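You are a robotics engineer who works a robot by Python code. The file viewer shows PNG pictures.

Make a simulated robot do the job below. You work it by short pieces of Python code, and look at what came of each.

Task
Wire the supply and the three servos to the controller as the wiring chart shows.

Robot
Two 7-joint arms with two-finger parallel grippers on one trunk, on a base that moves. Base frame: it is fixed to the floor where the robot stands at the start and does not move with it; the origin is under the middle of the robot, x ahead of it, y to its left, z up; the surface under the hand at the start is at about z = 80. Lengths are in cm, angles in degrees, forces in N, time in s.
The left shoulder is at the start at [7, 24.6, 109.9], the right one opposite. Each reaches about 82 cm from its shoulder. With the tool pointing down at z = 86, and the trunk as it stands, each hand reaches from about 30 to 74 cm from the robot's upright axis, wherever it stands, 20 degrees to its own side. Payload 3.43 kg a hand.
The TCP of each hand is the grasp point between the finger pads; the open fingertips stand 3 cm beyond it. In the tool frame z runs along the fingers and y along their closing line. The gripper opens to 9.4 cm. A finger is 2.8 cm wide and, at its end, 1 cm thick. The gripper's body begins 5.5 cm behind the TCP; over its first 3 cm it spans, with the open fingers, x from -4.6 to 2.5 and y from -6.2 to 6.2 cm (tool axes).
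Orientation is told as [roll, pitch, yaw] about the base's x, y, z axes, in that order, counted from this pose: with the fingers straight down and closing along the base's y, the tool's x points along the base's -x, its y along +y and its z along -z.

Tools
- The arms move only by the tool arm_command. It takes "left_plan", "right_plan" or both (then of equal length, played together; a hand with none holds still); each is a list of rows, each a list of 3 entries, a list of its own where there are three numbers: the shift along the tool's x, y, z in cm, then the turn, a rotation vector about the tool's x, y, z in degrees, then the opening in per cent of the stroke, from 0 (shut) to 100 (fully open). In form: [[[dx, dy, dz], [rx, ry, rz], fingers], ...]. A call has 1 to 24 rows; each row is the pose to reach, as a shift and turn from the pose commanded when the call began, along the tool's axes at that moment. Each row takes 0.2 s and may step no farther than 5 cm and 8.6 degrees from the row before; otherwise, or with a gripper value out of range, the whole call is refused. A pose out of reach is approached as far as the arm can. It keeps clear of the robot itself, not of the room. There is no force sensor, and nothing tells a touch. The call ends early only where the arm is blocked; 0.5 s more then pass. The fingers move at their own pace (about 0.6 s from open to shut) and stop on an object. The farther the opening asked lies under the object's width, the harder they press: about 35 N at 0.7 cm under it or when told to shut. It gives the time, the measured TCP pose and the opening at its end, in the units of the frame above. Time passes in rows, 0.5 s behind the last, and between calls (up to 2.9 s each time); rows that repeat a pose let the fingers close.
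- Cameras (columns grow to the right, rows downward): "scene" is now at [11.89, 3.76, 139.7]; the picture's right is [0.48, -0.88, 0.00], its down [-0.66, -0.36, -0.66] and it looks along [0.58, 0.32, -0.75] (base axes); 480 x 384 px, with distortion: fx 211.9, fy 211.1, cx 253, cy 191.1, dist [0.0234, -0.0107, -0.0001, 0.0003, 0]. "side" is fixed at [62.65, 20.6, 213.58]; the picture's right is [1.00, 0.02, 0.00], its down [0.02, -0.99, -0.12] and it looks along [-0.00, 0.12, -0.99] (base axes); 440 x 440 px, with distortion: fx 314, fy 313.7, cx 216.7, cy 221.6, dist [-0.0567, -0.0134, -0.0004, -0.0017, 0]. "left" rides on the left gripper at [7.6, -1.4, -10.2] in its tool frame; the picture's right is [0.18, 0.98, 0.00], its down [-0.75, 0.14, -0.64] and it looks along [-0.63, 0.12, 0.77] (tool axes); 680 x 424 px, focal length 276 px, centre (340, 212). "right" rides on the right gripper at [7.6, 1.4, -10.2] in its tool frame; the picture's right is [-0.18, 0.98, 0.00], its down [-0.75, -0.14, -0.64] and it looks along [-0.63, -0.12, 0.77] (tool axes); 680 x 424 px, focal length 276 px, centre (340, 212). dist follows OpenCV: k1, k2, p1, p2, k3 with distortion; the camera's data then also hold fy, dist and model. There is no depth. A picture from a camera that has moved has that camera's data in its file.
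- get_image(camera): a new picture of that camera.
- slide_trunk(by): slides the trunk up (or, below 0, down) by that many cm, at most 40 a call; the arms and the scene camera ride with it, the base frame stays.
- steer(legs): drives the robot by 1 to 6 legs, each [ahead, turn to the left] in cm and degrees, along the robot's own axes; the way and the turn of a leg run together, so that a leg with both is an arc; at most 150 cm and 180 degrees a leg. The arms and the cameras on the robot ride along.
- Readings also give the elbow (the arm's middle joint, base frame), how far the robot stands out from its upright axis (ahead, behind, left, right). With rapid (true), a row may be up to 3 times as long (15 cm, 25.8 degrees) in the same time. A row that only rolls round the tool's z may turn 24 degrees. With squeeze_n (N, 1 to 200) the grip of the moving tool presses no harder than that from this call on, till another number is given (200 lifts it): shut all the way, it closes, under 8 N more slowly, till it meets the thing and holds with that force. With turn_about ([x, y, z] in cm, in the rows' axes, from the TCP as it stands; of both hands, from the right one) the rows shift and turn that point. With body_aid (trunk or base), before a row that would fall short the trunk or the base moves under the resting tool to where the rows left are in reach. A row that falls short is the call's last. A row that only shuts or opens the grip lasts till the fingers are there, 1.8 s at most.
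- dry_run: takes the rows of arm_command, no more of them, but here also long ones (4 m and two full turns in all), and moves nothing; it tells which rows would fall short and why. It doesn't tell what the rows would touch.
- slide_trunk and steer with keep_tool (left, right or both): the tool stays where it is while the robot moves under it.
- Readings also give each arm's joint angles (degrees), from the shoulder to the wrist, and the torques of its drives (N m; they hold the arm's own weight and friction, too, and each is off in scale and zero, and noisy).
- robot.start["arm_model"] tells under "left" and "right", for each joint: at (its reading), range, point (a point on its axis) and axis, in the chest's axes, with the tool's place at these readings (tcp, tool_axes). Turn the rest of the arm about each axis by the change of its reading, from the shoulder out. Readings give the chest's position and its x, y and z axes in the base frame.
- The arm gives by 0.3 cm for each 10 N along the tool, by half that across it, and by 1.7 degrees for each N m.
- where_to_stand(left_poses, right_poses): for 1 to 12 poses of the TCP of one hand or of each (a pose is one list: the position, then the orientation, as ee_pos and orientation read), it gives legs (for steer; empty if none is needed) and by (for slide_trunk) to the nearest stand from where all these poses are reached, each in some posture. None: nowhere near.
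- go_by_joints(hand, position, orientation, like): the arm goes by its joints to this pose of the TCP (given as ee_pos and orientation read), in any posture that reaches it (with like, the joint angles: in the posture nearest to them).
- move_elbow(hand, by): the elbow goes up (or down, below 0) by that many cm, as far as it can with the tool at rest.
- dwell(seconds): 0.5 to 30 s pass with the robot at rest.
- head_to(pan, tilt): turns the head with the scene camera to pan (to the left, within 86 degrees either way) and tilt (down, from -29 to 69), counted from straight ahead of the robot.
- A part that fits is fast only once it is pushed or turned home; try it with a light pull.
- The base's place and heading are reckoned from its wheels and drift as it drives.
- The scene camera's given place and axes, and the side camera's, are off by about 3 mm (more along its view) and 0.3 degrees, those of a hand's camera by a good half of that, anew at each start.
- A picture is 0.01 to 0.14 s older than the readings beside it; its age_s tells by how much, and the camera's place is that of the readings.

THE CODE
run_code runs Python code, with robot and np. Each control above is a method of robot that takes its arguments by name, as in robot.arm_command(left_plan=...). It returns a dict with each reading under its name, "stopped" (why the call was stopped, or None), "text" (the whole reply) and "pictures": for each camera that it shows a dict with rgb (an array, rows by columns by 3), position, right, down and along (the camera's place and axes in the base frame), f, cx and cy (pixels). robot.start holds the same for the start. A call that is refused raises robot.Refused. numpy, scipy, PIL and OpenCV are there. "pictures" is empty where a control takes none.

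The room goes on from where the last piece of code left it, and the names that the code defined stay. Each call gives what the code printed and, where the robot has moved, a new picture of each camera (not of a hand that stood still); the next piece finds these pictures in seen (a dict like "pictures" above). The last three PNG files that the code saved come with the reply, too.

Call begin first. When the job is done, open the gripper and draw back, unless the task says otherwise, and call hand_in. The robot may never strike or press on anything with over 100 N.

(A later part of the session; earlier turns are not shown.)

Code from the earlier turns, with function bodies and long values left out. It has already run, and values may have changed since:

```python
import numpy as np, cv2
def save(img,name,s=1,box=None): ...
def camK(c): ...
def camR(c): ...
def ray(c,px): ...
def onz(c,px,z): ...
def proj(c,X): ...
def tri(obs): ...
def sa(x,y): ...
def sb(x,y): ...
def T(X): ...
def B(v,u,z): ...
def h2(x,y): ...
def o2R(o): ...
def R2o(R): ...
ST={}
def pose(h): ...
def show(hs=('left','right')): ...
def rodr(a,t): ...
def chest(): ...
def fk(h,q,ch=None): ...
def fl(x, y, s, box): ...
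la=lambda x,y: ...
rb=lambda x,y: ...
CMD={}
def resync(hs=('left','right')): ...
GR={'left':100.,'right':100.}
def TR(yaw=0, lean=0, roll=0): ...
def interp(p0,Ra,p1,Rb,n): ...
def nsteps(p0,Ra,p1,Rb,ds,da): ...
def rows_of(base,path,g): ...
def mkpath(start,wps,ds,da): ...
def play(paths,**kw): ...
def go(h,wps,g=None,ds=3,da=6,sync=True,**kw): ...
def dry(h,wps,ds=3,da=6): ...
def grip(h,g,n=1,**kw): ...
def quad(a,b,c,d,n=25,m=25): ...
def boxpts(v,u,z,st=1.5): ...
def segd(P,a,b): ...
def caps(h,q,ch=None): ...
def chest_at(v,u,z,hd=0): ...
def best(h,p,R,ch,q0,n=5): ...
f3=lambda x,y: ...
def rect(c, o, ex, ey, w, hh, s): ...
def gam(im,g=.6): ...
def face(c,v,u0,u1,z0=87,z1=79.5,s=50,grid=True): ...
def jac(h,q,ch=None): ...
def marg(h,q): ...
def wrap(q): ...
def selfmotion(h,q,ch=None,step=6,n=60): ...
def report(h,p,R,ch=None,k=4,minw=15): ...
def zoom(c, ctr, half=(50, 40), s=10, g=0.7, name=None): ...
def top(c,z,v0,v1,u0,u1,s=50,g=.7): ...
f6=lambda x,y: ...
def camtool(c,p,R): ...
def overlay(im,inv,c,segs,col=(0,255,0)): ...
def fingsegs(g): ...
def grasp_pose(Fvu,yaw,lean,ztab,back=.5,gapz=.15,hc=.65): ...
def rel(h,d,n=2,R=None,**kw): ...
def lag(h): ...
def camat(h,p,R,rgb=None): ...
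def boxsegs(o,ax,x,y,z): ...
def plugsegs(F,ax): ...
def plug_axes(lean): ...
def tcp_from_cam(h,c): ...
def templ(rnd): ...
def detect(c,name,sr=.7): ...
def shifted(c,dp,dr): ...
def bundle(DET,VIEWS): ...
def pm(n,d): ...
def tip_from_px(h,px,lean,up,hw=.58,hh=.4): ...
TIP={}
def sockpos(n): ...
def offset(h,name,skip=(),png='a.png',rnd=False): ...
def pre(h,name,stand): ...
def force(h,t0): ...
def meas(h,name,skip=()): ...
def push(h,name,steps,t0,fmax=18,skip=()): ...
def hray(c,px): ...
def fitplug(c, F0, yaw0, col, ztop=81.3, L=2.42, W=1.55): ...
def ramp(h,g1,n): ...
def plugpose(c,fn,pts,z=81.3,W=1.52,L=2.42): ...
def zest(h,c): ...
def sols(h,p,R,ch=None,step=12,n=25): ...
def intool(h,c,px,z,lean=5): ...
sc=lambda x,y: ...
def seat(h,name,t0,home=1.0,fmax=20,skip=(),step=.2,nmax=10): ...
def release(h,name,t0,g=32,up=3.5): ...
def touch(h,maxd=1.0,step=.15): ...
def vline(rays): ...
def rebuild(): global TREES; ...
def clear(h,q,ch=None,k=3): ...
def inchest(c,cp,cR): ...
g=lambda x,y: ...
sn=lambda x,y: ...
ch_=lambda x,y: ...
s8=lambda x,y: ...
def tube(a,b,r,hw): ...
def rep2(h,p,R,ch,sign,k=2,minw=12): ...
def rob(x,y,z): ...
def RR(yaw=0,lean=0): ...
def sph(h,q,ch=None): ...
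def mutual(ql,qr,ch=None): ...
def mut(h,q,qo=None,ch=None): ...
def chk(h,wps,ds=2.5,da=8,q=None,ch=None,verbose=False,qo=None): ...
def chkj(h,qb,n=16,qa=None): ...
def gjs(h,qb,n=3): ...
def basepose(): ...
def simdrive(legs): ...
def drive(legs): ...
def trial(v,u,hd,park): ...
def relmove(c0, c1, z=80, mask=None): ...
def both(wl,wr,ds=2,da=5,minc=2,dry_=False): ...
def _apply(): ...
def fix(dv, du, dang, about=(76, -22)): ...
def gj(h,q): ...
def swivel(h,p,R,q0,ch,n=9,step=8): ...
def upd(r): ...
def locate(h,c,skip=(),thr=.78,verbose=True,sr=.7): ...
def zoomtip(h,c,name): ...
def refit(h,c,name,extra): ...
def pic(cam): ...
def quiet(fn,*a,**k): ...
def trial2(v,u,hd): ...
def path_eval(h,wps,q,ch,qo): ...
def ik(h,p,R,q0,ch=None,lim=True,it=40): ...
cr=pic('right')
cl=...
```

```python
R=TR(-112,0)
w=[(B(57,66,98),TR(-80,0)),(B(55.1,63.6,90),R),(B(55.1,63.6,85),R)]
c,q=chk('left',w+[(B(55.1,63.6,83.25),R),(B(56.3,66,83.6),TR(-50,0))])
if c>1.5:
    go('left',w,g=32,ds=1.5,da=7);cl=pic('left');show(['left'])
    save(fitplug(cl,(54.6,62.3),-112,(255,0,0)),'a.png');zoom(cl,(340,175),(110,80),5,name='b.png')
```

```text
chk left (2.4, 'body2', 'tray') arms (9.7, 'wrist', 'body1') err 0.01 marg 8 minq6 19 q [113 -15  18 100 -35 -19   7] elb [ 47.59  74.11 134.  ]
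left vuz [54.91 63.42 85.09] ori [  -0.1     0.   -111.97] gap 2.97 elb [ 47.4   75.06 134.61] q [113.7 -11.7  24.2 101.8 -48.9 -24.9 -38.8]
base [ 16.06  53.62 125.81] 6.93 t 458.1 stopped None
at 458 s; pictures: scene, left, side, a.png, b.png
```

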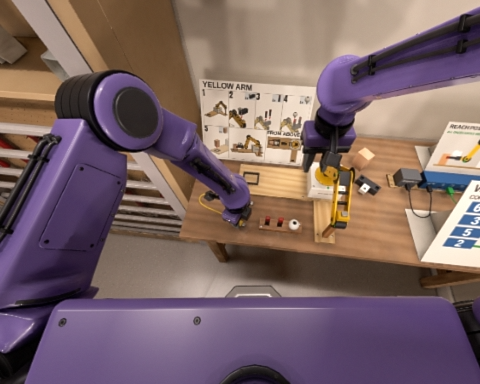

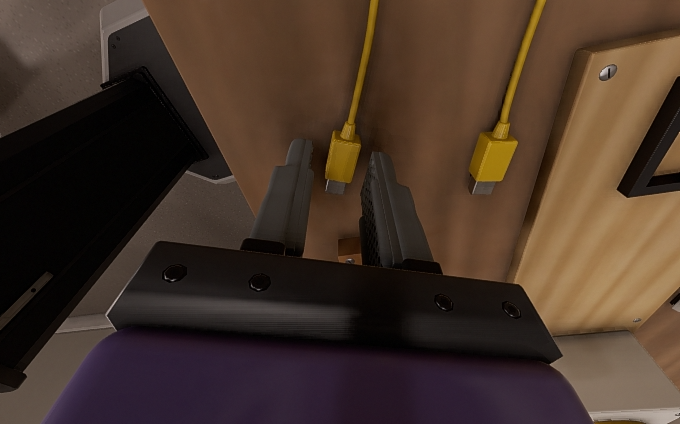

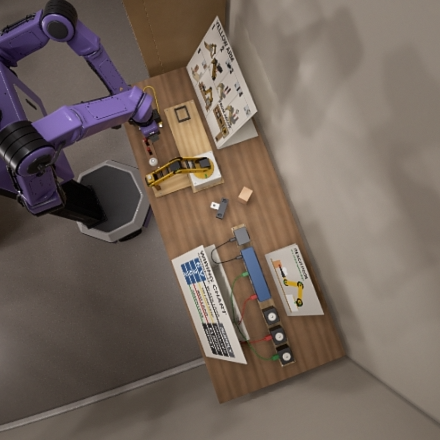

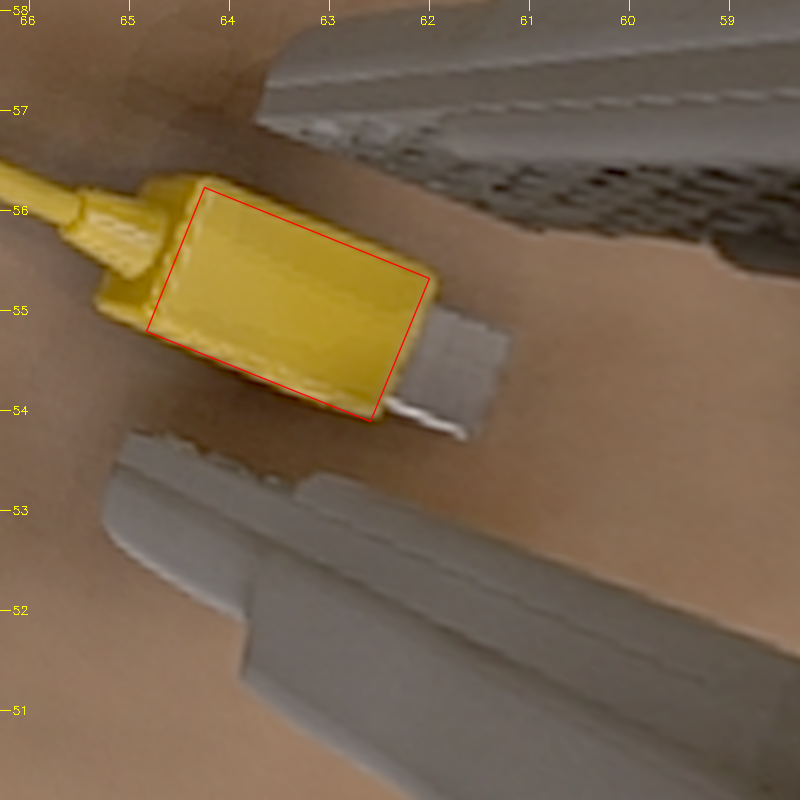

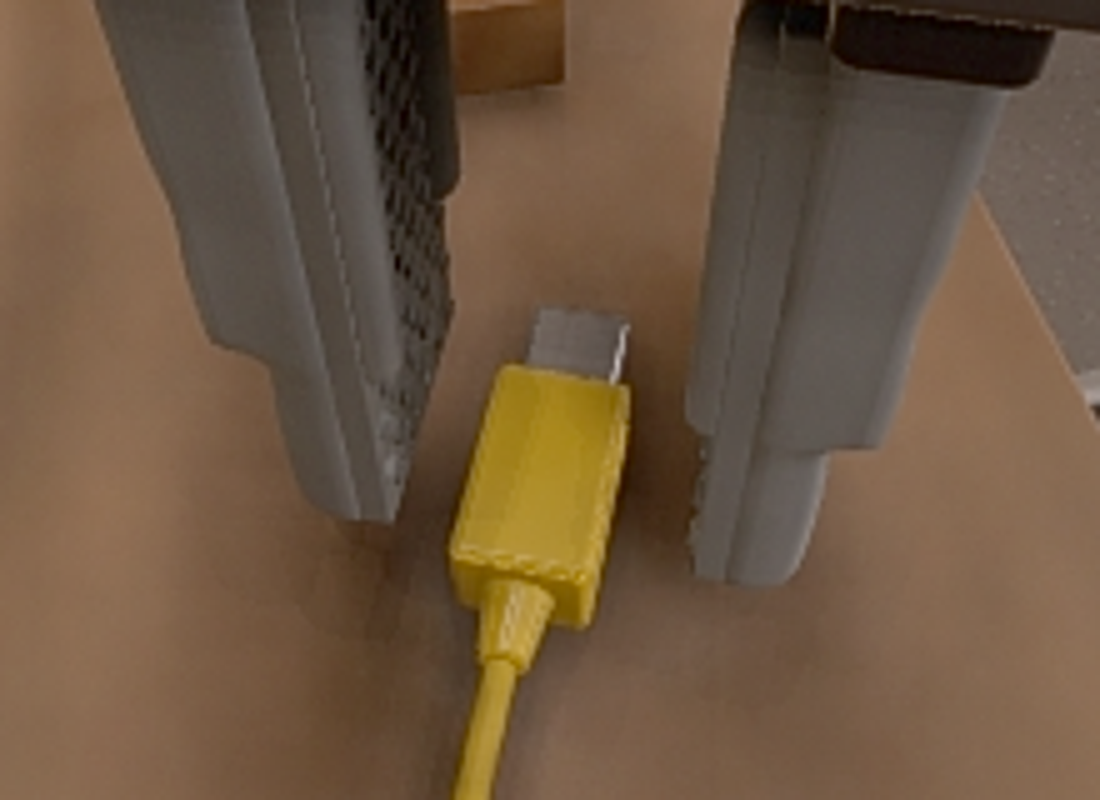

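```python
go('left',[(B(55.1,63.55,83.25),R)],ds=.7,sync=False)
ramp('left',14,5);grip('left',0,1);print(ST['left_finger_gap'],pose('left')[0][2])
R2=TR(-45,0)
go('left',[(B(55.1,63.6,83.9),R),(B(56.3,66,83.9),R2),(B(56.3,66,83.28),R2)],ds=.7,da=6,sync=False)
print(pose('left')[0][2]);ramp('left',30,5);rel('left',(0,0,3),n=3)
cl=pic('left');show(['left']);save(top(cl,81.3,48,68,80,56,40),'a.png')
```

```text
1.48 83.3
83.33
left vuz [55.9  65.88 86.35] ori [  0.1   -0.2  -44.77] gap 2.77 elb [ 46.26  72.87 136.67] q [118.9 -16.9  17.3 102.9 -21.4 -19.    1.2]
base [ 16.06  53.62 125.86] 6.93 t 467.4 stopped None
at 467 s; pictures: scene, left, side, a.png
```

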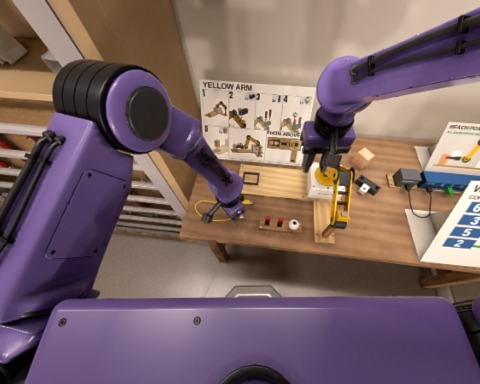

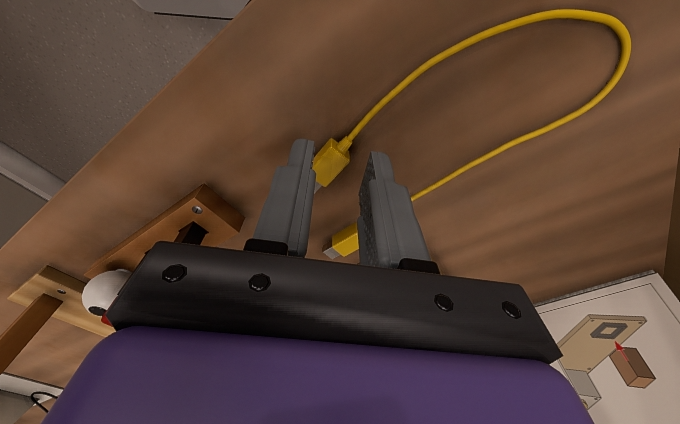

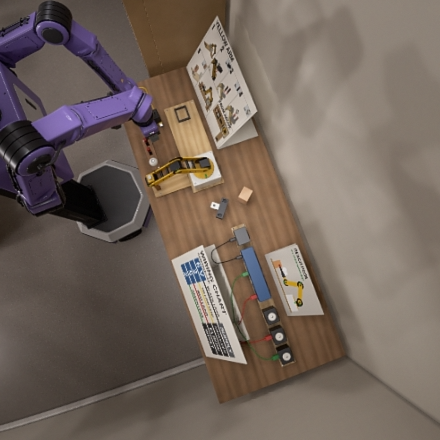

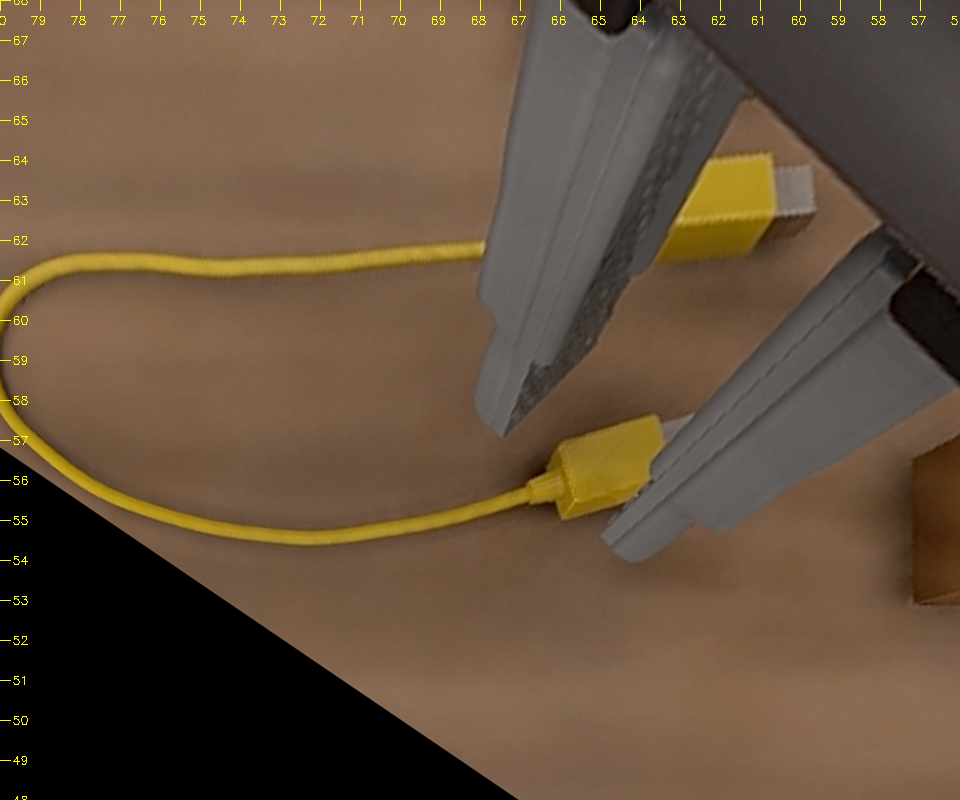

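```python
R=TR(-73,0)
w=[(B(56.5,64.9,86),R),(B(56.5,64.9,84.8),R)]
go('left',w,g=36,ds=1,da=7);cl=pic('left');save(fitplug(cl,(56.85,63.4),-73,(255,0,0)),'a.png');show(['left'])
c,q=chk('left',[(B(56.5,64.9,83.25),R),(B(57.5,68,83.6),TR(-15,0))])
```

```text
left vuz [56.53 64.91 84.68] ori [ -0.1    0.   -73.17] gap 3.39 elb [ 47.14  74.2  134.52] q [114.1 -13.7  19.9  99.  -34.8 -22.7 -14.8]
base [ 16.06  53.62 125.76] 6.93 t 469.2 stopped None
chk left (3.5, 'body2', 'tray') arms (14.1, 'fore', 'body1') err 0.01 marg 8 minq6 19 q [113 -15  14  98 -21 -19  27] elb [ 47.26  74.11 134.  ]
at 469 s; pictures: scene, left, side, a.png
```

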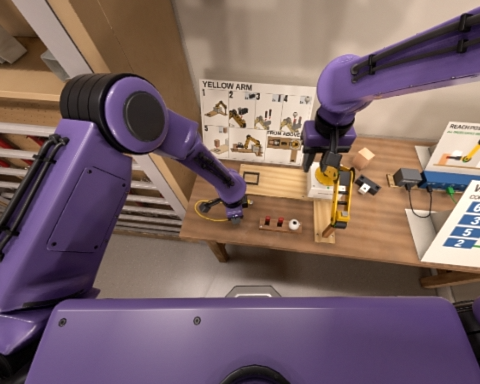

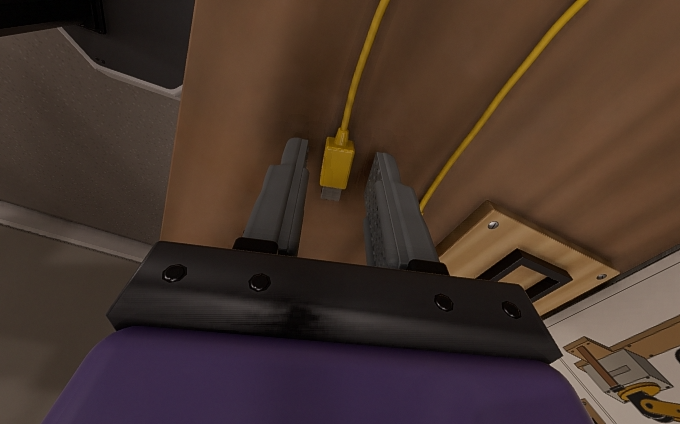

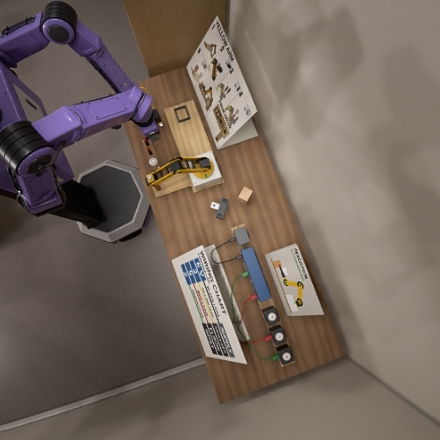

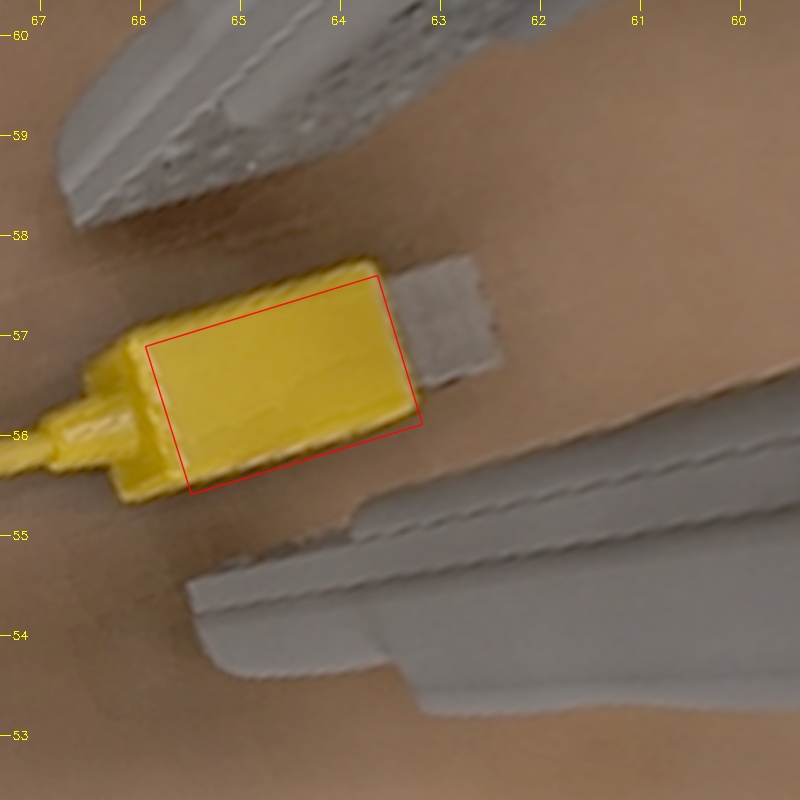

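```python
go('left',[(B(56.55,64.8,83.25),R)],ds=.7,sync=False)
ramp('left',14,5);grip('left',0,1);print(ST['left_finger_gap'],pose('left')[0][2])
R2=TR(-20,0)
go('left',[(B(56.55,64.8,83.8),R),(B(55.3,67,83.8),R2),(B(55.3,67,83.28),R2)],ds=.7,da=6,sync=False)
print(pose('left')[0][2]);ramp('left',30,5);rel('left',(0,0,2.5),n=3)
w=[(B(58,68,94),TR(-60,0))]
c,q=chk('left',w)
if c>2:go('left',w,ds=2,da=7)
cl=pic('left');show(['left']);save(top(cl,81.3,44,68,84,56,36),'a.png')
```

```text
1.5 83.3
83.32
chk left (6.7, 'body2', 'tray') arms (12.6, 'wrist', 'body1') err 0.0 marg 7 minq6 19 q [129  -5  23 108 -26 -31 -10] elb [ 44.07  78.39 141.73]
left vuz [58.01 68.03 93.77] ori [  0.    -0.1  -59.87] gap 2.79 elb [ 44.27  78.16 141.69] q [129.1  -4.8  22.3 107.9 -25.6 -30.5 -10.4]
base [ 16.06  53.62 125.76] 6.93 t 479.5 stopped None
at 480 s; pictures: scene, left, side, a.png
```

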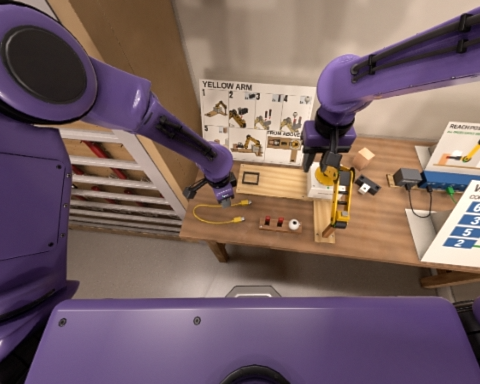

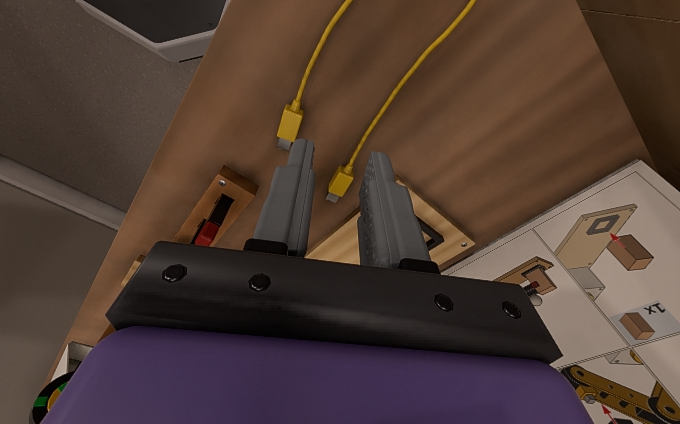

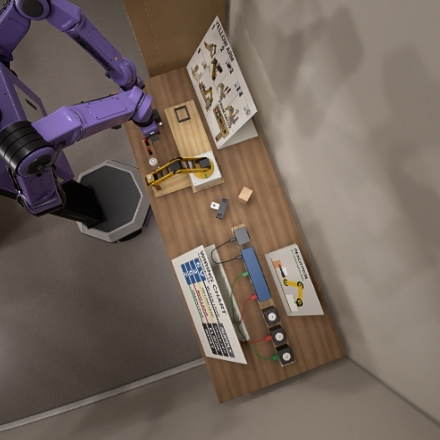

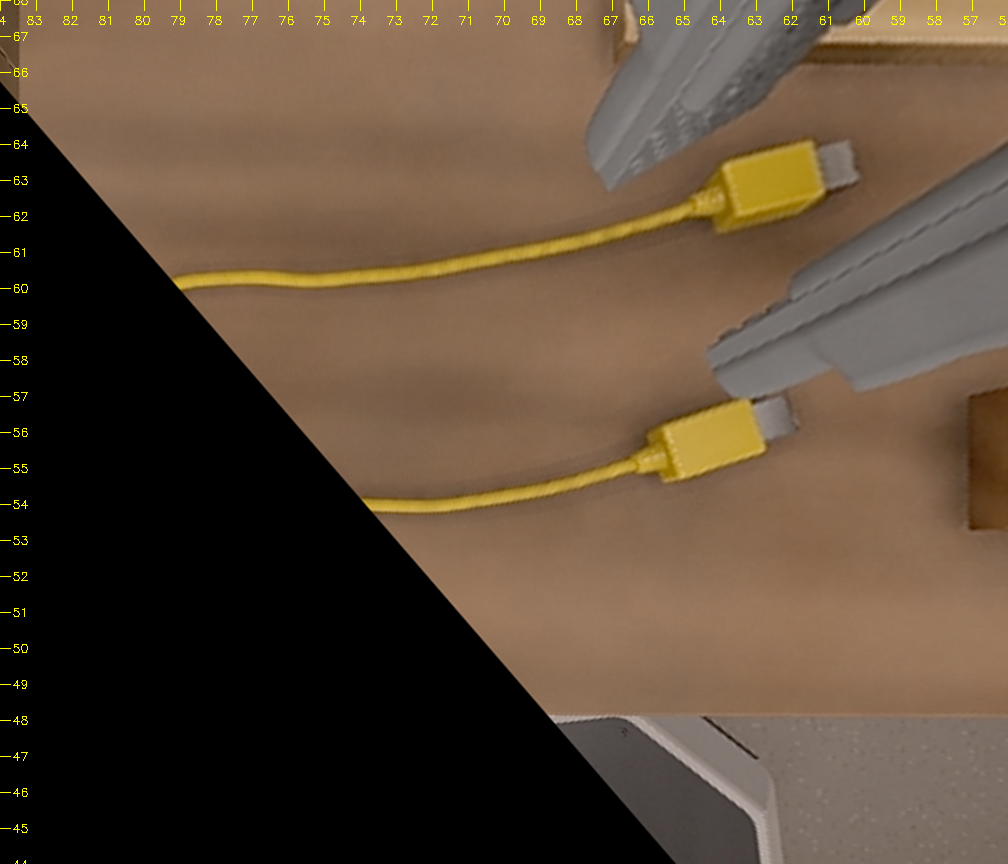

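```python
w=[(B(62,68,99),TR(-70,4)),(B(70,68,102),TR(-70,4))]
c,q=chk('left',w)
if c>2:go('left',w,ds=2,da=7)
pN,RN=grasp_pose((56.25,63.0),-66,5,80,.55);print(T(pN))
w=[(B(54,52,106),TR(-25,3)),(B(54,61,96),TR(-55,5)),(pN+[0,0,3],RN)]
c,q=chk('right',w+[(pN,RN)],verbose=False)
c2,q2=chk('right',[(pN+[0,0,5],RN),(B(45,60,93),TR(-60,5))],q=q)
if c>1.5:
    go('right',w,g=34,ds=1.8,da=6);cr=pic('right');show();save(fitplug(cr,(56.25,63.0),-70,(255,0,0)),'a.png')
```

```text
chk left (5.0, 'fore1', 'cupb') arms (9.7, 'wrist', 'body2') err 0.0 marg 19 minq6 37 q [123  -2  29  78 -15 -65 -20] elb [ 45.5   79.72 139.31]
[55.55 64.58 83.26]
chk right (2.2, 'body2', 'tray') arms (2.2, 'body1', 'wrist') err 0.0 marg 8 minq6 34 q [100 -14  36  83 -50 -38 158] elb [ 52.12  42.14 128.12]
chk right (3.8, 'body2', 'tray') arms (1.7, 'body1', 'wrist') err 0.0 marg 1 minq6 27 q [127 -13  42 118 -56 -27 171] elb [ 48.06  41.45 140.72]
left vuz [ 69.75  67.96 102.19] ori [ -0.     4.4  -69.77] gap 2.79 elb [ 45.63  79.59 139.58] q [123.4  -1.6  29.4  78.3 -15.3 -65.6 -19.3]
right vuz [55.58 64.6  86.33] ori [ -0.     5.2  -66.07] gap 3.19 elb [ 50.78  43.6  132.05] q [108.6 -17.6  33.2  87.2 -37.1 -34.3 150.8]
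base [ 16.06  53.62 125.66] 6.93 t 488.2 stopped None
at 488 s; pictures: scene, right, left, side, a.png
```

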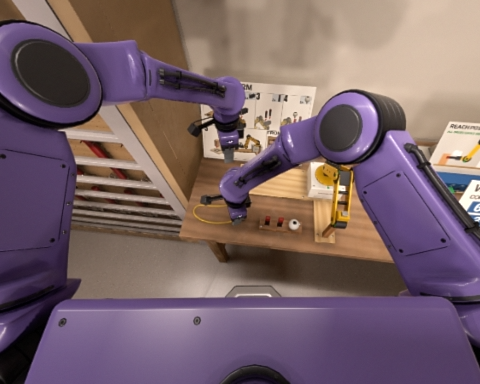

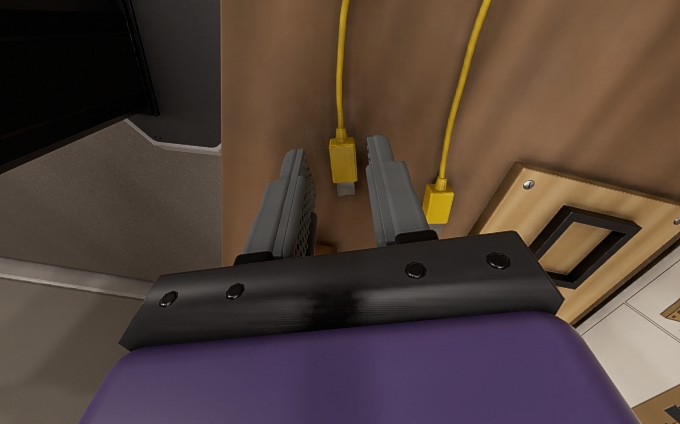

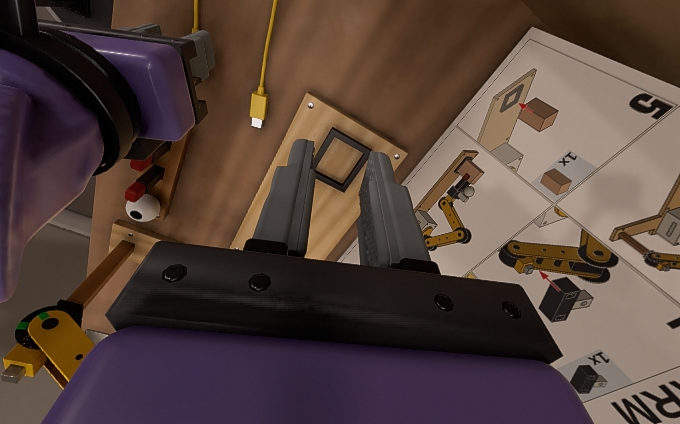

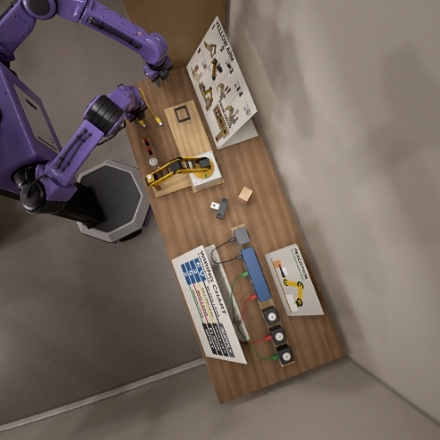

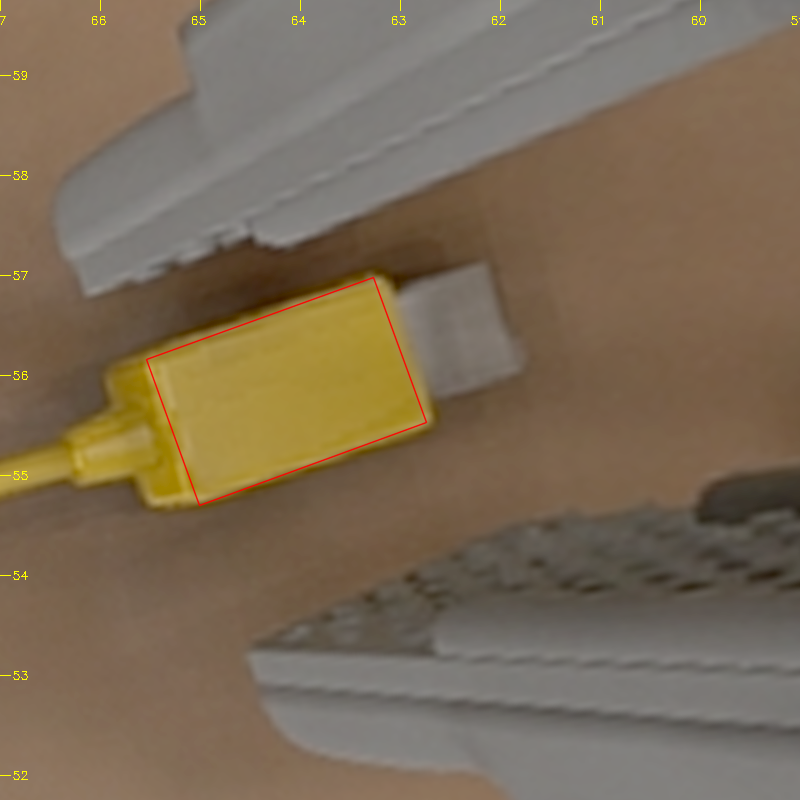

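```python
pN,RN=grasp_pose((56.28,62.92),-69,5,80,.58,gapz=.17)
go('right',[(pN+[0,0,1.5],RN),(pN+[0,0,.3],RN)],ds=.7,sync=False)
cr=pic('right');pc=tcp_from_cam('right',cr)[0];d=pN-pc;d[2]=0;print(T(d),zest('right',cr));rel('right',T(d),n=1)
ramp('right',26,2)
touch('right',.9,.1);cr=pic('right');c_touch=cr;im,f,inv=zoom(cr,(340,185),(60,50),10,name='a.png');show(['right'])
```

```text
[-0.02 -0.02  0.  ] [83.57 83.57 83.67]
cmd 83.48 [83.55 83.56 83.65] 0.11 Fz 0.4
cmd 83.38 [83.46 83.44 83.45] 0.07 Fz 0.5
cmd 83.28 [83.44 83.32 83.37] 0.1 Fz 0.3
cmd 83.18 [83.23 83.2  83.27] 0.05 Fz -2.4
cmd 83.08 [83.   83.07 83.16] -0.0 Fz 0.7
cmd 82.98 [82.99 83.04 83.11] 0.07 Fz -3.6
cmd 82.88 [82.98 83.05 83.18] 0.19 Fz -6.5
right vuz [55.64 64.62 82.98] ori [  0.     5.1  -68.97] gap 2.47 elb [ 50.78  44.7  129.35] q [103.8 -20.3  29.5  82.7 -36.6 -31.8 151.7]
base [ 16.06  53.62 125.67] 6.93 t 493.9 stopped None
at 494 s; pictures: scene, right, side, a.png
```

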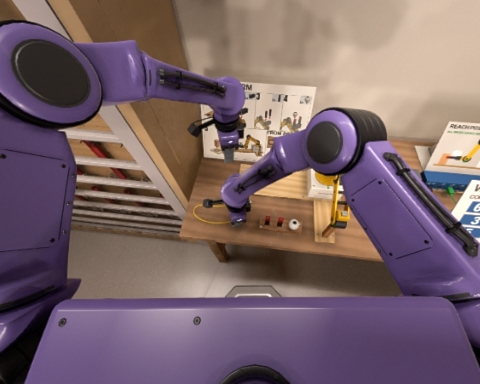

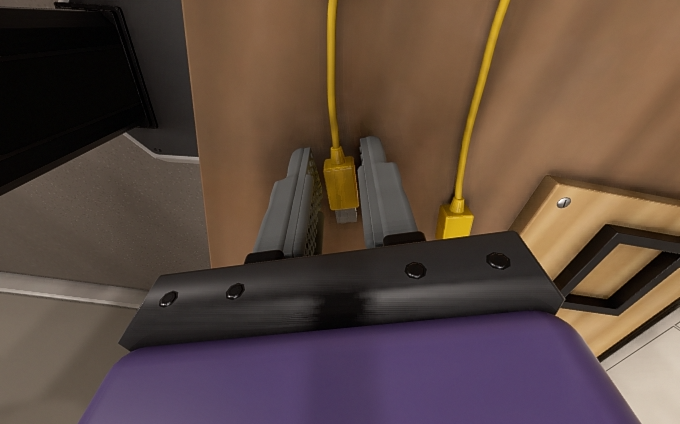

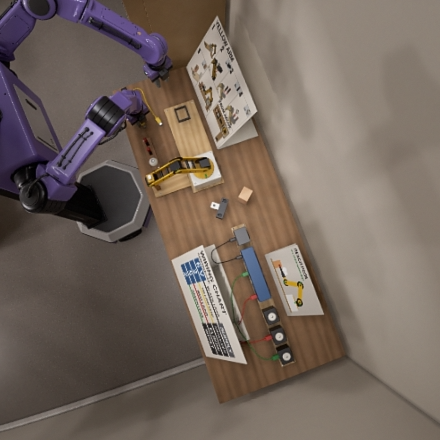

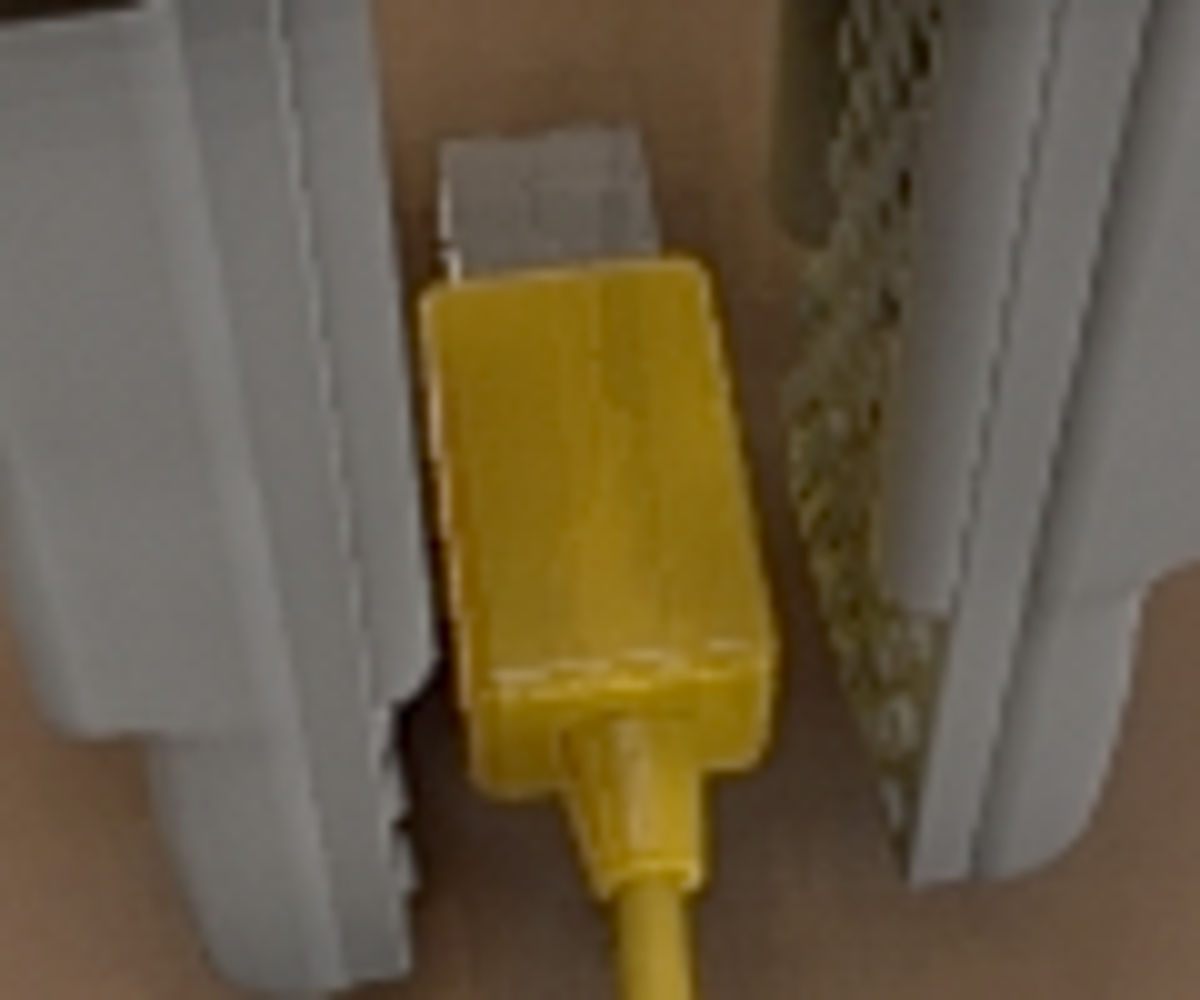

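```python
print(tip_from_px('right',f(637,124),5,-2.0))
rel('right',(0,0,.22),n=1);rel('right',(0,0,.08),n=1)
cr=pic('right');print(zest('right',cr),CMD['right'][0][2])
ramp('right',14,4);grip('right',0,2)
cr=pic('right');print(zest('right',cr));show(['right']);im,f,inv=zoom(cr,(340,185),(60,50),10,name='b.png')
```

```text
[ 2.87 -0.21 -2.4 ]
[83.24 83.16 83.22] 83.180602134122
[83.22 83.15 83.23]
right vuz [55.63 64.47 83.22] ori [ -0.1    5.2  -68.97] gap 1.49 elb [ 50.73  44.67 129.82] q [104.2 -20.4  29.4  83.2 -36.6 -31.5 151.7]
base [ 16.06  53.62 125.66] 6.93 t 496.3 stopped None
at 496 s; pictures: scene, right, side, b.png
```

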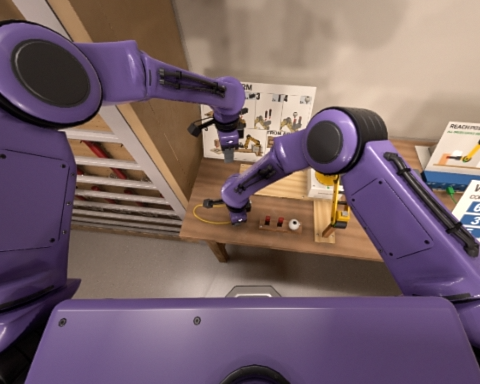

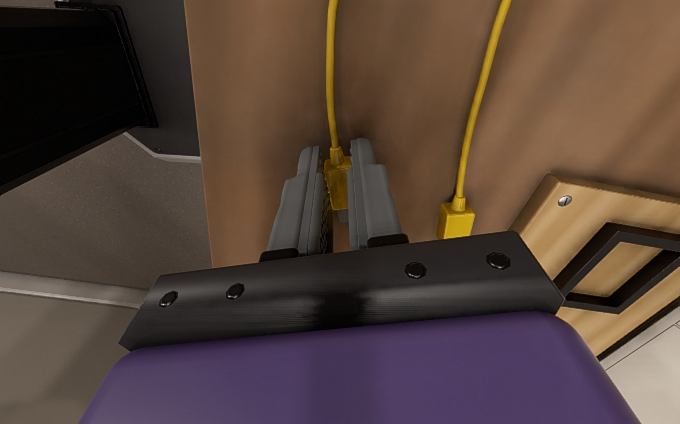

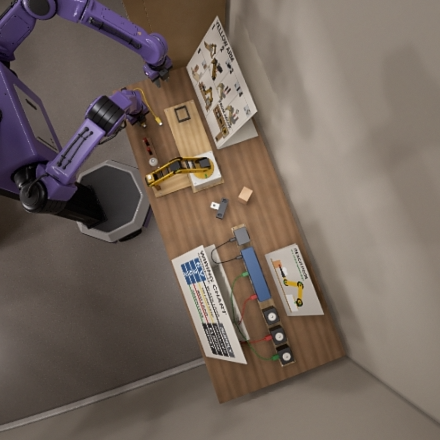

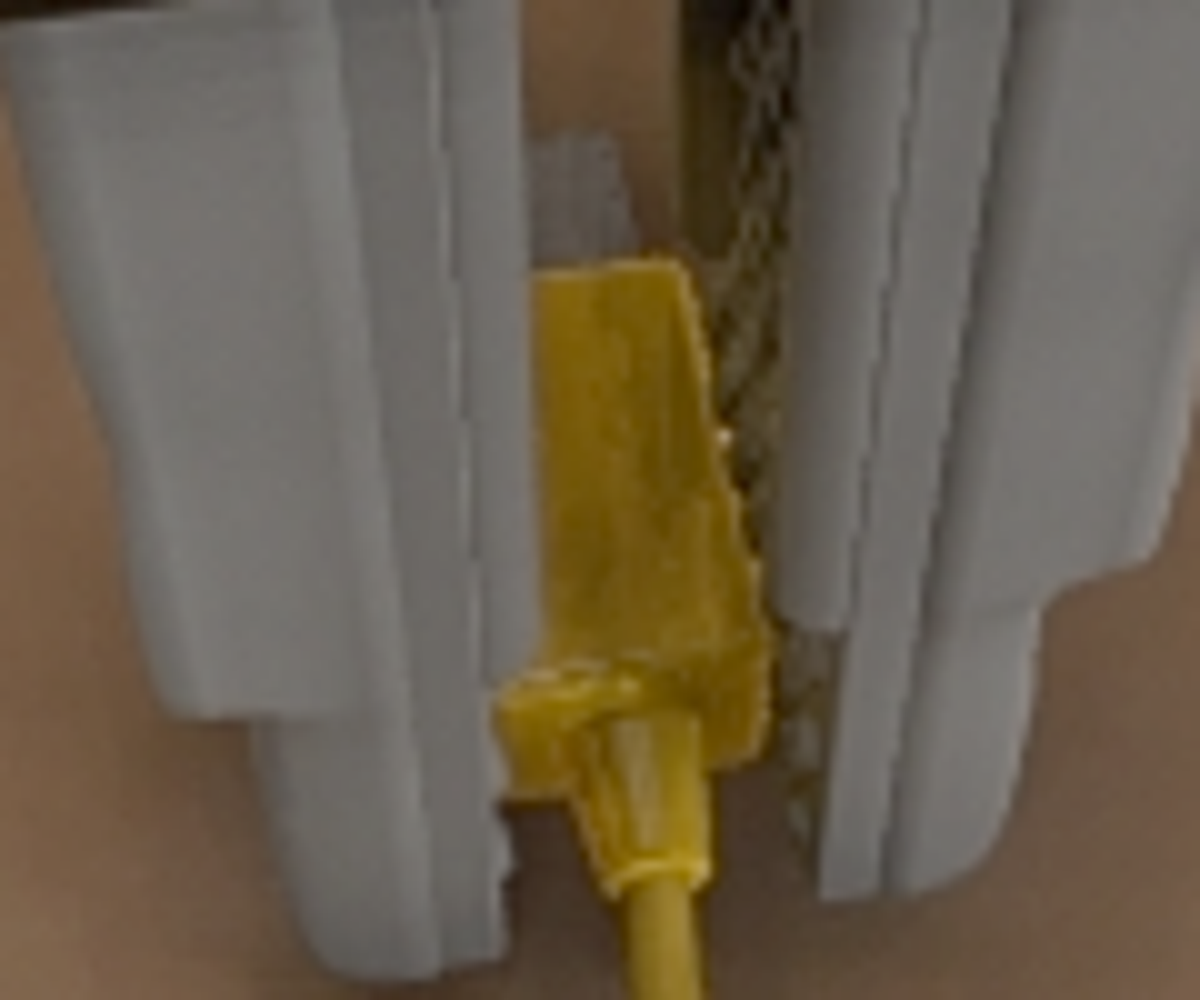

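```python
TIP['right']=tip_from_px('right',f(610,131),5,-2.13);print(TIP)
w=[(B(54.5,64.5,86),TR(-66,5)),(B(49,63,90),TR(-55,5)),(B(45.5,61,91),TR(-50,5))]
c,q=chk('right',w)
pF,RF=grasp_pose((63.3,61.3),-75,8,80,.75)
c2,q2=chk('left',[(pF+[0,0,8],RF),(pF,RF)],qo=q)
if c>1.5:
    go('right',w,ds=1.0,da=4);cl=pic('left');cr=pic('right');show();save(top(cl,81.3,44,70,84,54,32),'a.png');cs=pic('scene');save(cs['rgb'],'b.png',6,(170,150,320,270))
```

```text
{'right': array([ 2.95, -0.06, -2.53]), 'left': array([ 2.69, -0.01, -2.56])}
chk right (3.0, 'body2', 'tray') arms (3.5, 'body1', 'wrist') err 0.0 marg 3 minq6 24 q [126 -19  39 113 -47 -24 152] elb [ 47.37  43.95 139.54]
chk left (2.0, 'body2', 'tray') arms (2.4, 'body1', 'body2') err 0.0 marg 8 minq6 47 q [102 -15  24  76 -33 -47 -11] elb [ 48.39  73.92 128.92]
at 496 s; pictures: none, as the robot has not moved
```

```python
c,q=chk('right',w,verbose=True)
resync(['right']);rows=rows_of(CMD['right'],mkpath(CMD['right'],w,1.0,4),GR['right']);print(len(rows))
print(robot.dry_run(right_plan=rows)['text'][:400])
```

```text
[55.06 64.49 84.61] [107 -20  31  86 -37 -31 152] [ 50.57  44.48 131.1 ] (3.0, 'body2', 'tray')
[54.5 64.5 86. ] [110 -20  32  89 -37 -32 152] [ 50.34  44.32 132.41] (4.0, 'body2', 'tray')
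[52.67 64.   87.33] [114 -19  34  95 -38 -30 151] [ 49.83  44.25 134.18] (5.1, 'body2', 'tray')
[50.83 63.5  88.67] [117 -19  36 100 -40 -29 150] [ 49.22  44.15 135.86] (6.4, 'body2', 'tray')
[49. 63. 90.] [121 -19  38 104 -41 -28 150] [ 48.54  44.02 137.46] (7.8, 'body2', 'tray')
[47.25 62.   90.5 ] [124 -19  38 109 -44 -26 151] [ 47.97  43.98 138.54] (8.3, 'body2', 'tray')
[45.5 61.  91. ] [126 -19  39 113 -47 -24 152] [ 47.37  43.95 139.54] (8.9, 'body2', 'tray')
chk right (3.0, 'body2', 'tray') arms (3.5, 'body1', 'wrist') err 0.0 marg 3 minq6 24 q [126 -19  39 113 -47 -24 152] elb [ 47.37  43.95 139.54]
15
every row is in reach
at 496 s; pictures: scene, side
```

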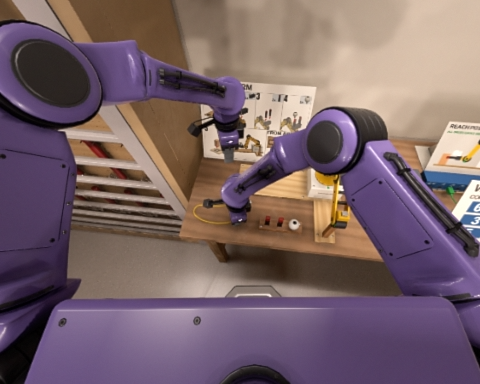

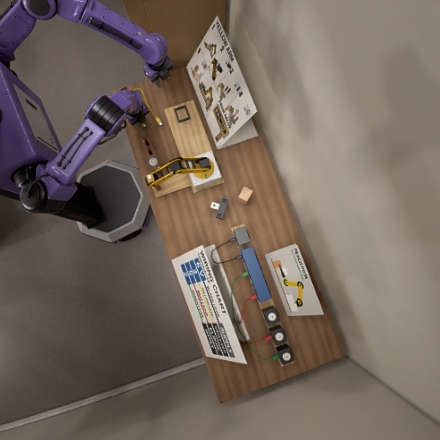

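```python
go('right',w,ds=1.0,da=4);cl=pic('left');cr=pic('right');show();save(top(cl,81.3,44,70,84,54,32),'a.png');cs=pic('scene');save(cs['rgb'],'b.png',6,(170,150,320,270))
```

```text
left vuz [ 69.75  67.94 102.19] ori [ -0.     4.4  -69.77] gap 2.79 elb [ 45.48  79.71 139.64] q [123.2  -1.7  29.4  78.2 -15.4 -65.4 -19.3]
right vuz [45.47 61.   91.07] ori [  0.2    5.   -49.87] gap 1.49 elb [ 47.36  43.95 139.51] q [125.6 -19.   39.5 112.9 -48.  -24.4 153.3]
base [ 16.06  53.62 125.81] 6.93 t 499.8 stopped None
at 500 s; pictures: scene, right, side, a.png, b.png
```

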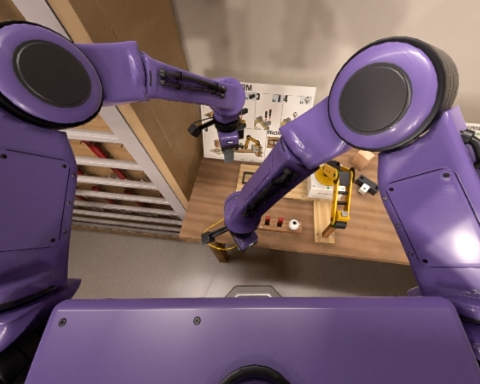

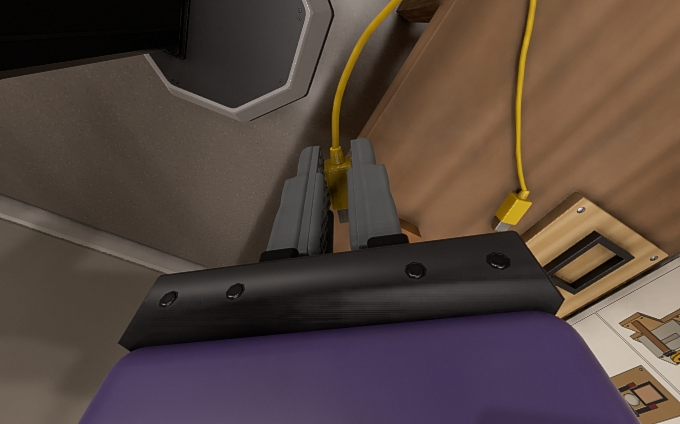

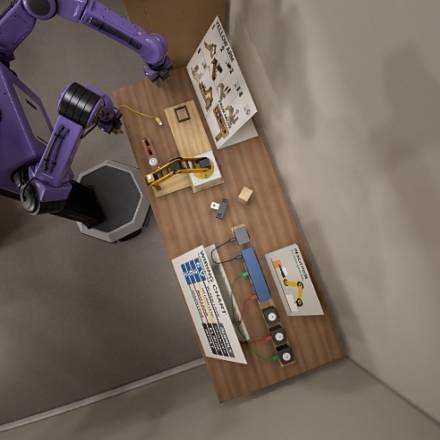

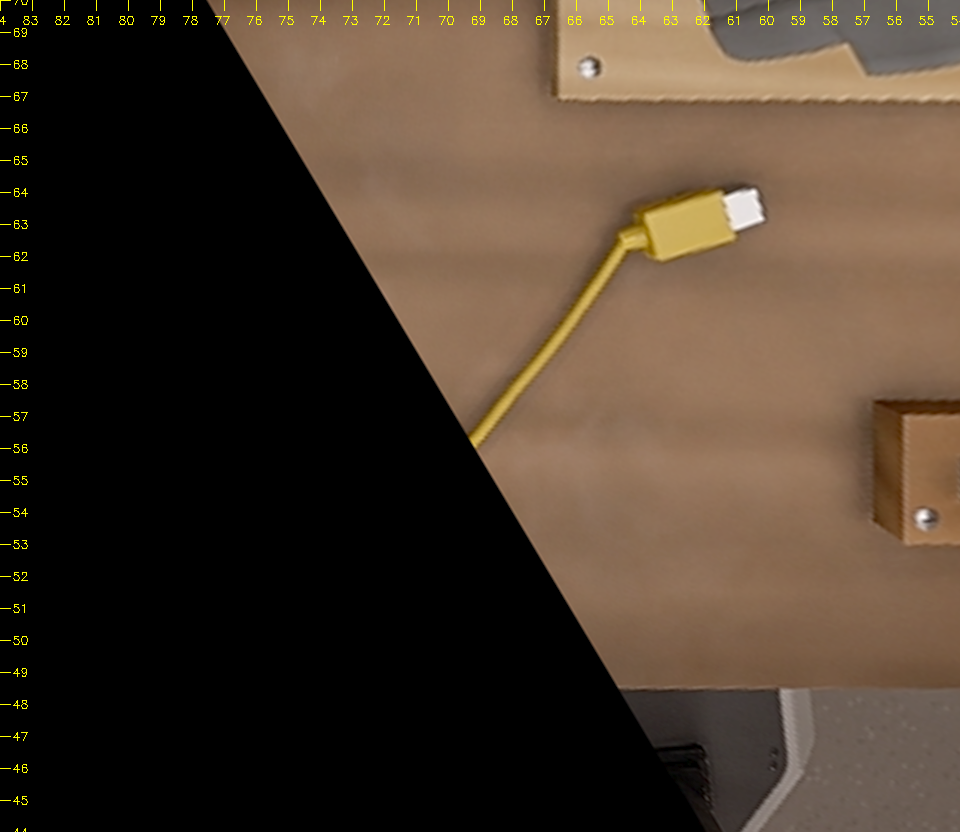

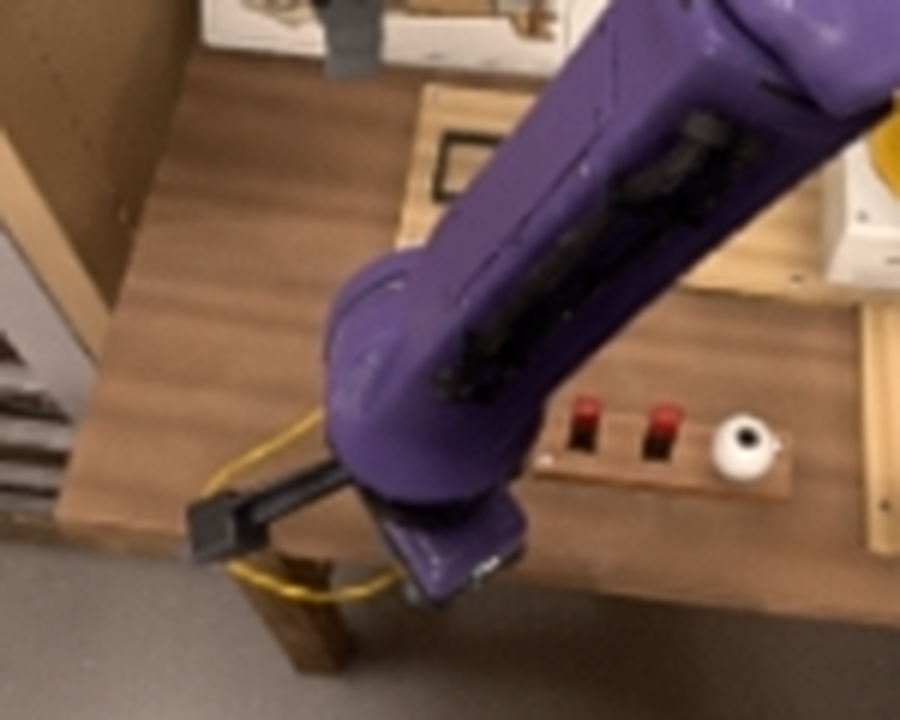

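```python
pF,RF=grasp_pose((63.3,61.2),-73,8,80,.8)
w=[(pF+B(1.5,1.5,8),RF),(pF+[0,0,2.3],RF)]
c,q=chk('left',w+[(pF,RF)])
if c>1.5:
    go('left',w,g=31,ds=1.5);cl=pic('left');show(['left']);save(fitplug(cl,(63.3,61.2),-73,(255,0,0)),'a.png')
```

```text
chk left (1.9, 'body2', 'tray') arms (2.9, 'fore', 'wrist') err 0.0 marg 8 minq6 47 q [102 -15  23  75 -32 -47 -10] elb [ 48.2   73.73 128.88]
left vuz [63.02 62.99 85.67] ori [ -0.1    7.6  -72.97] gap 2.89 elb [ 48.09  73.86 131.12] q [106.3 -14.2  24.4  78.5 -29.6 -47.5 -11.1]
base [ 16.06  53.62 125.78] 6.93 t 503.0 stopped None
at 503 s; pictures: scene, left, side, a.png
```

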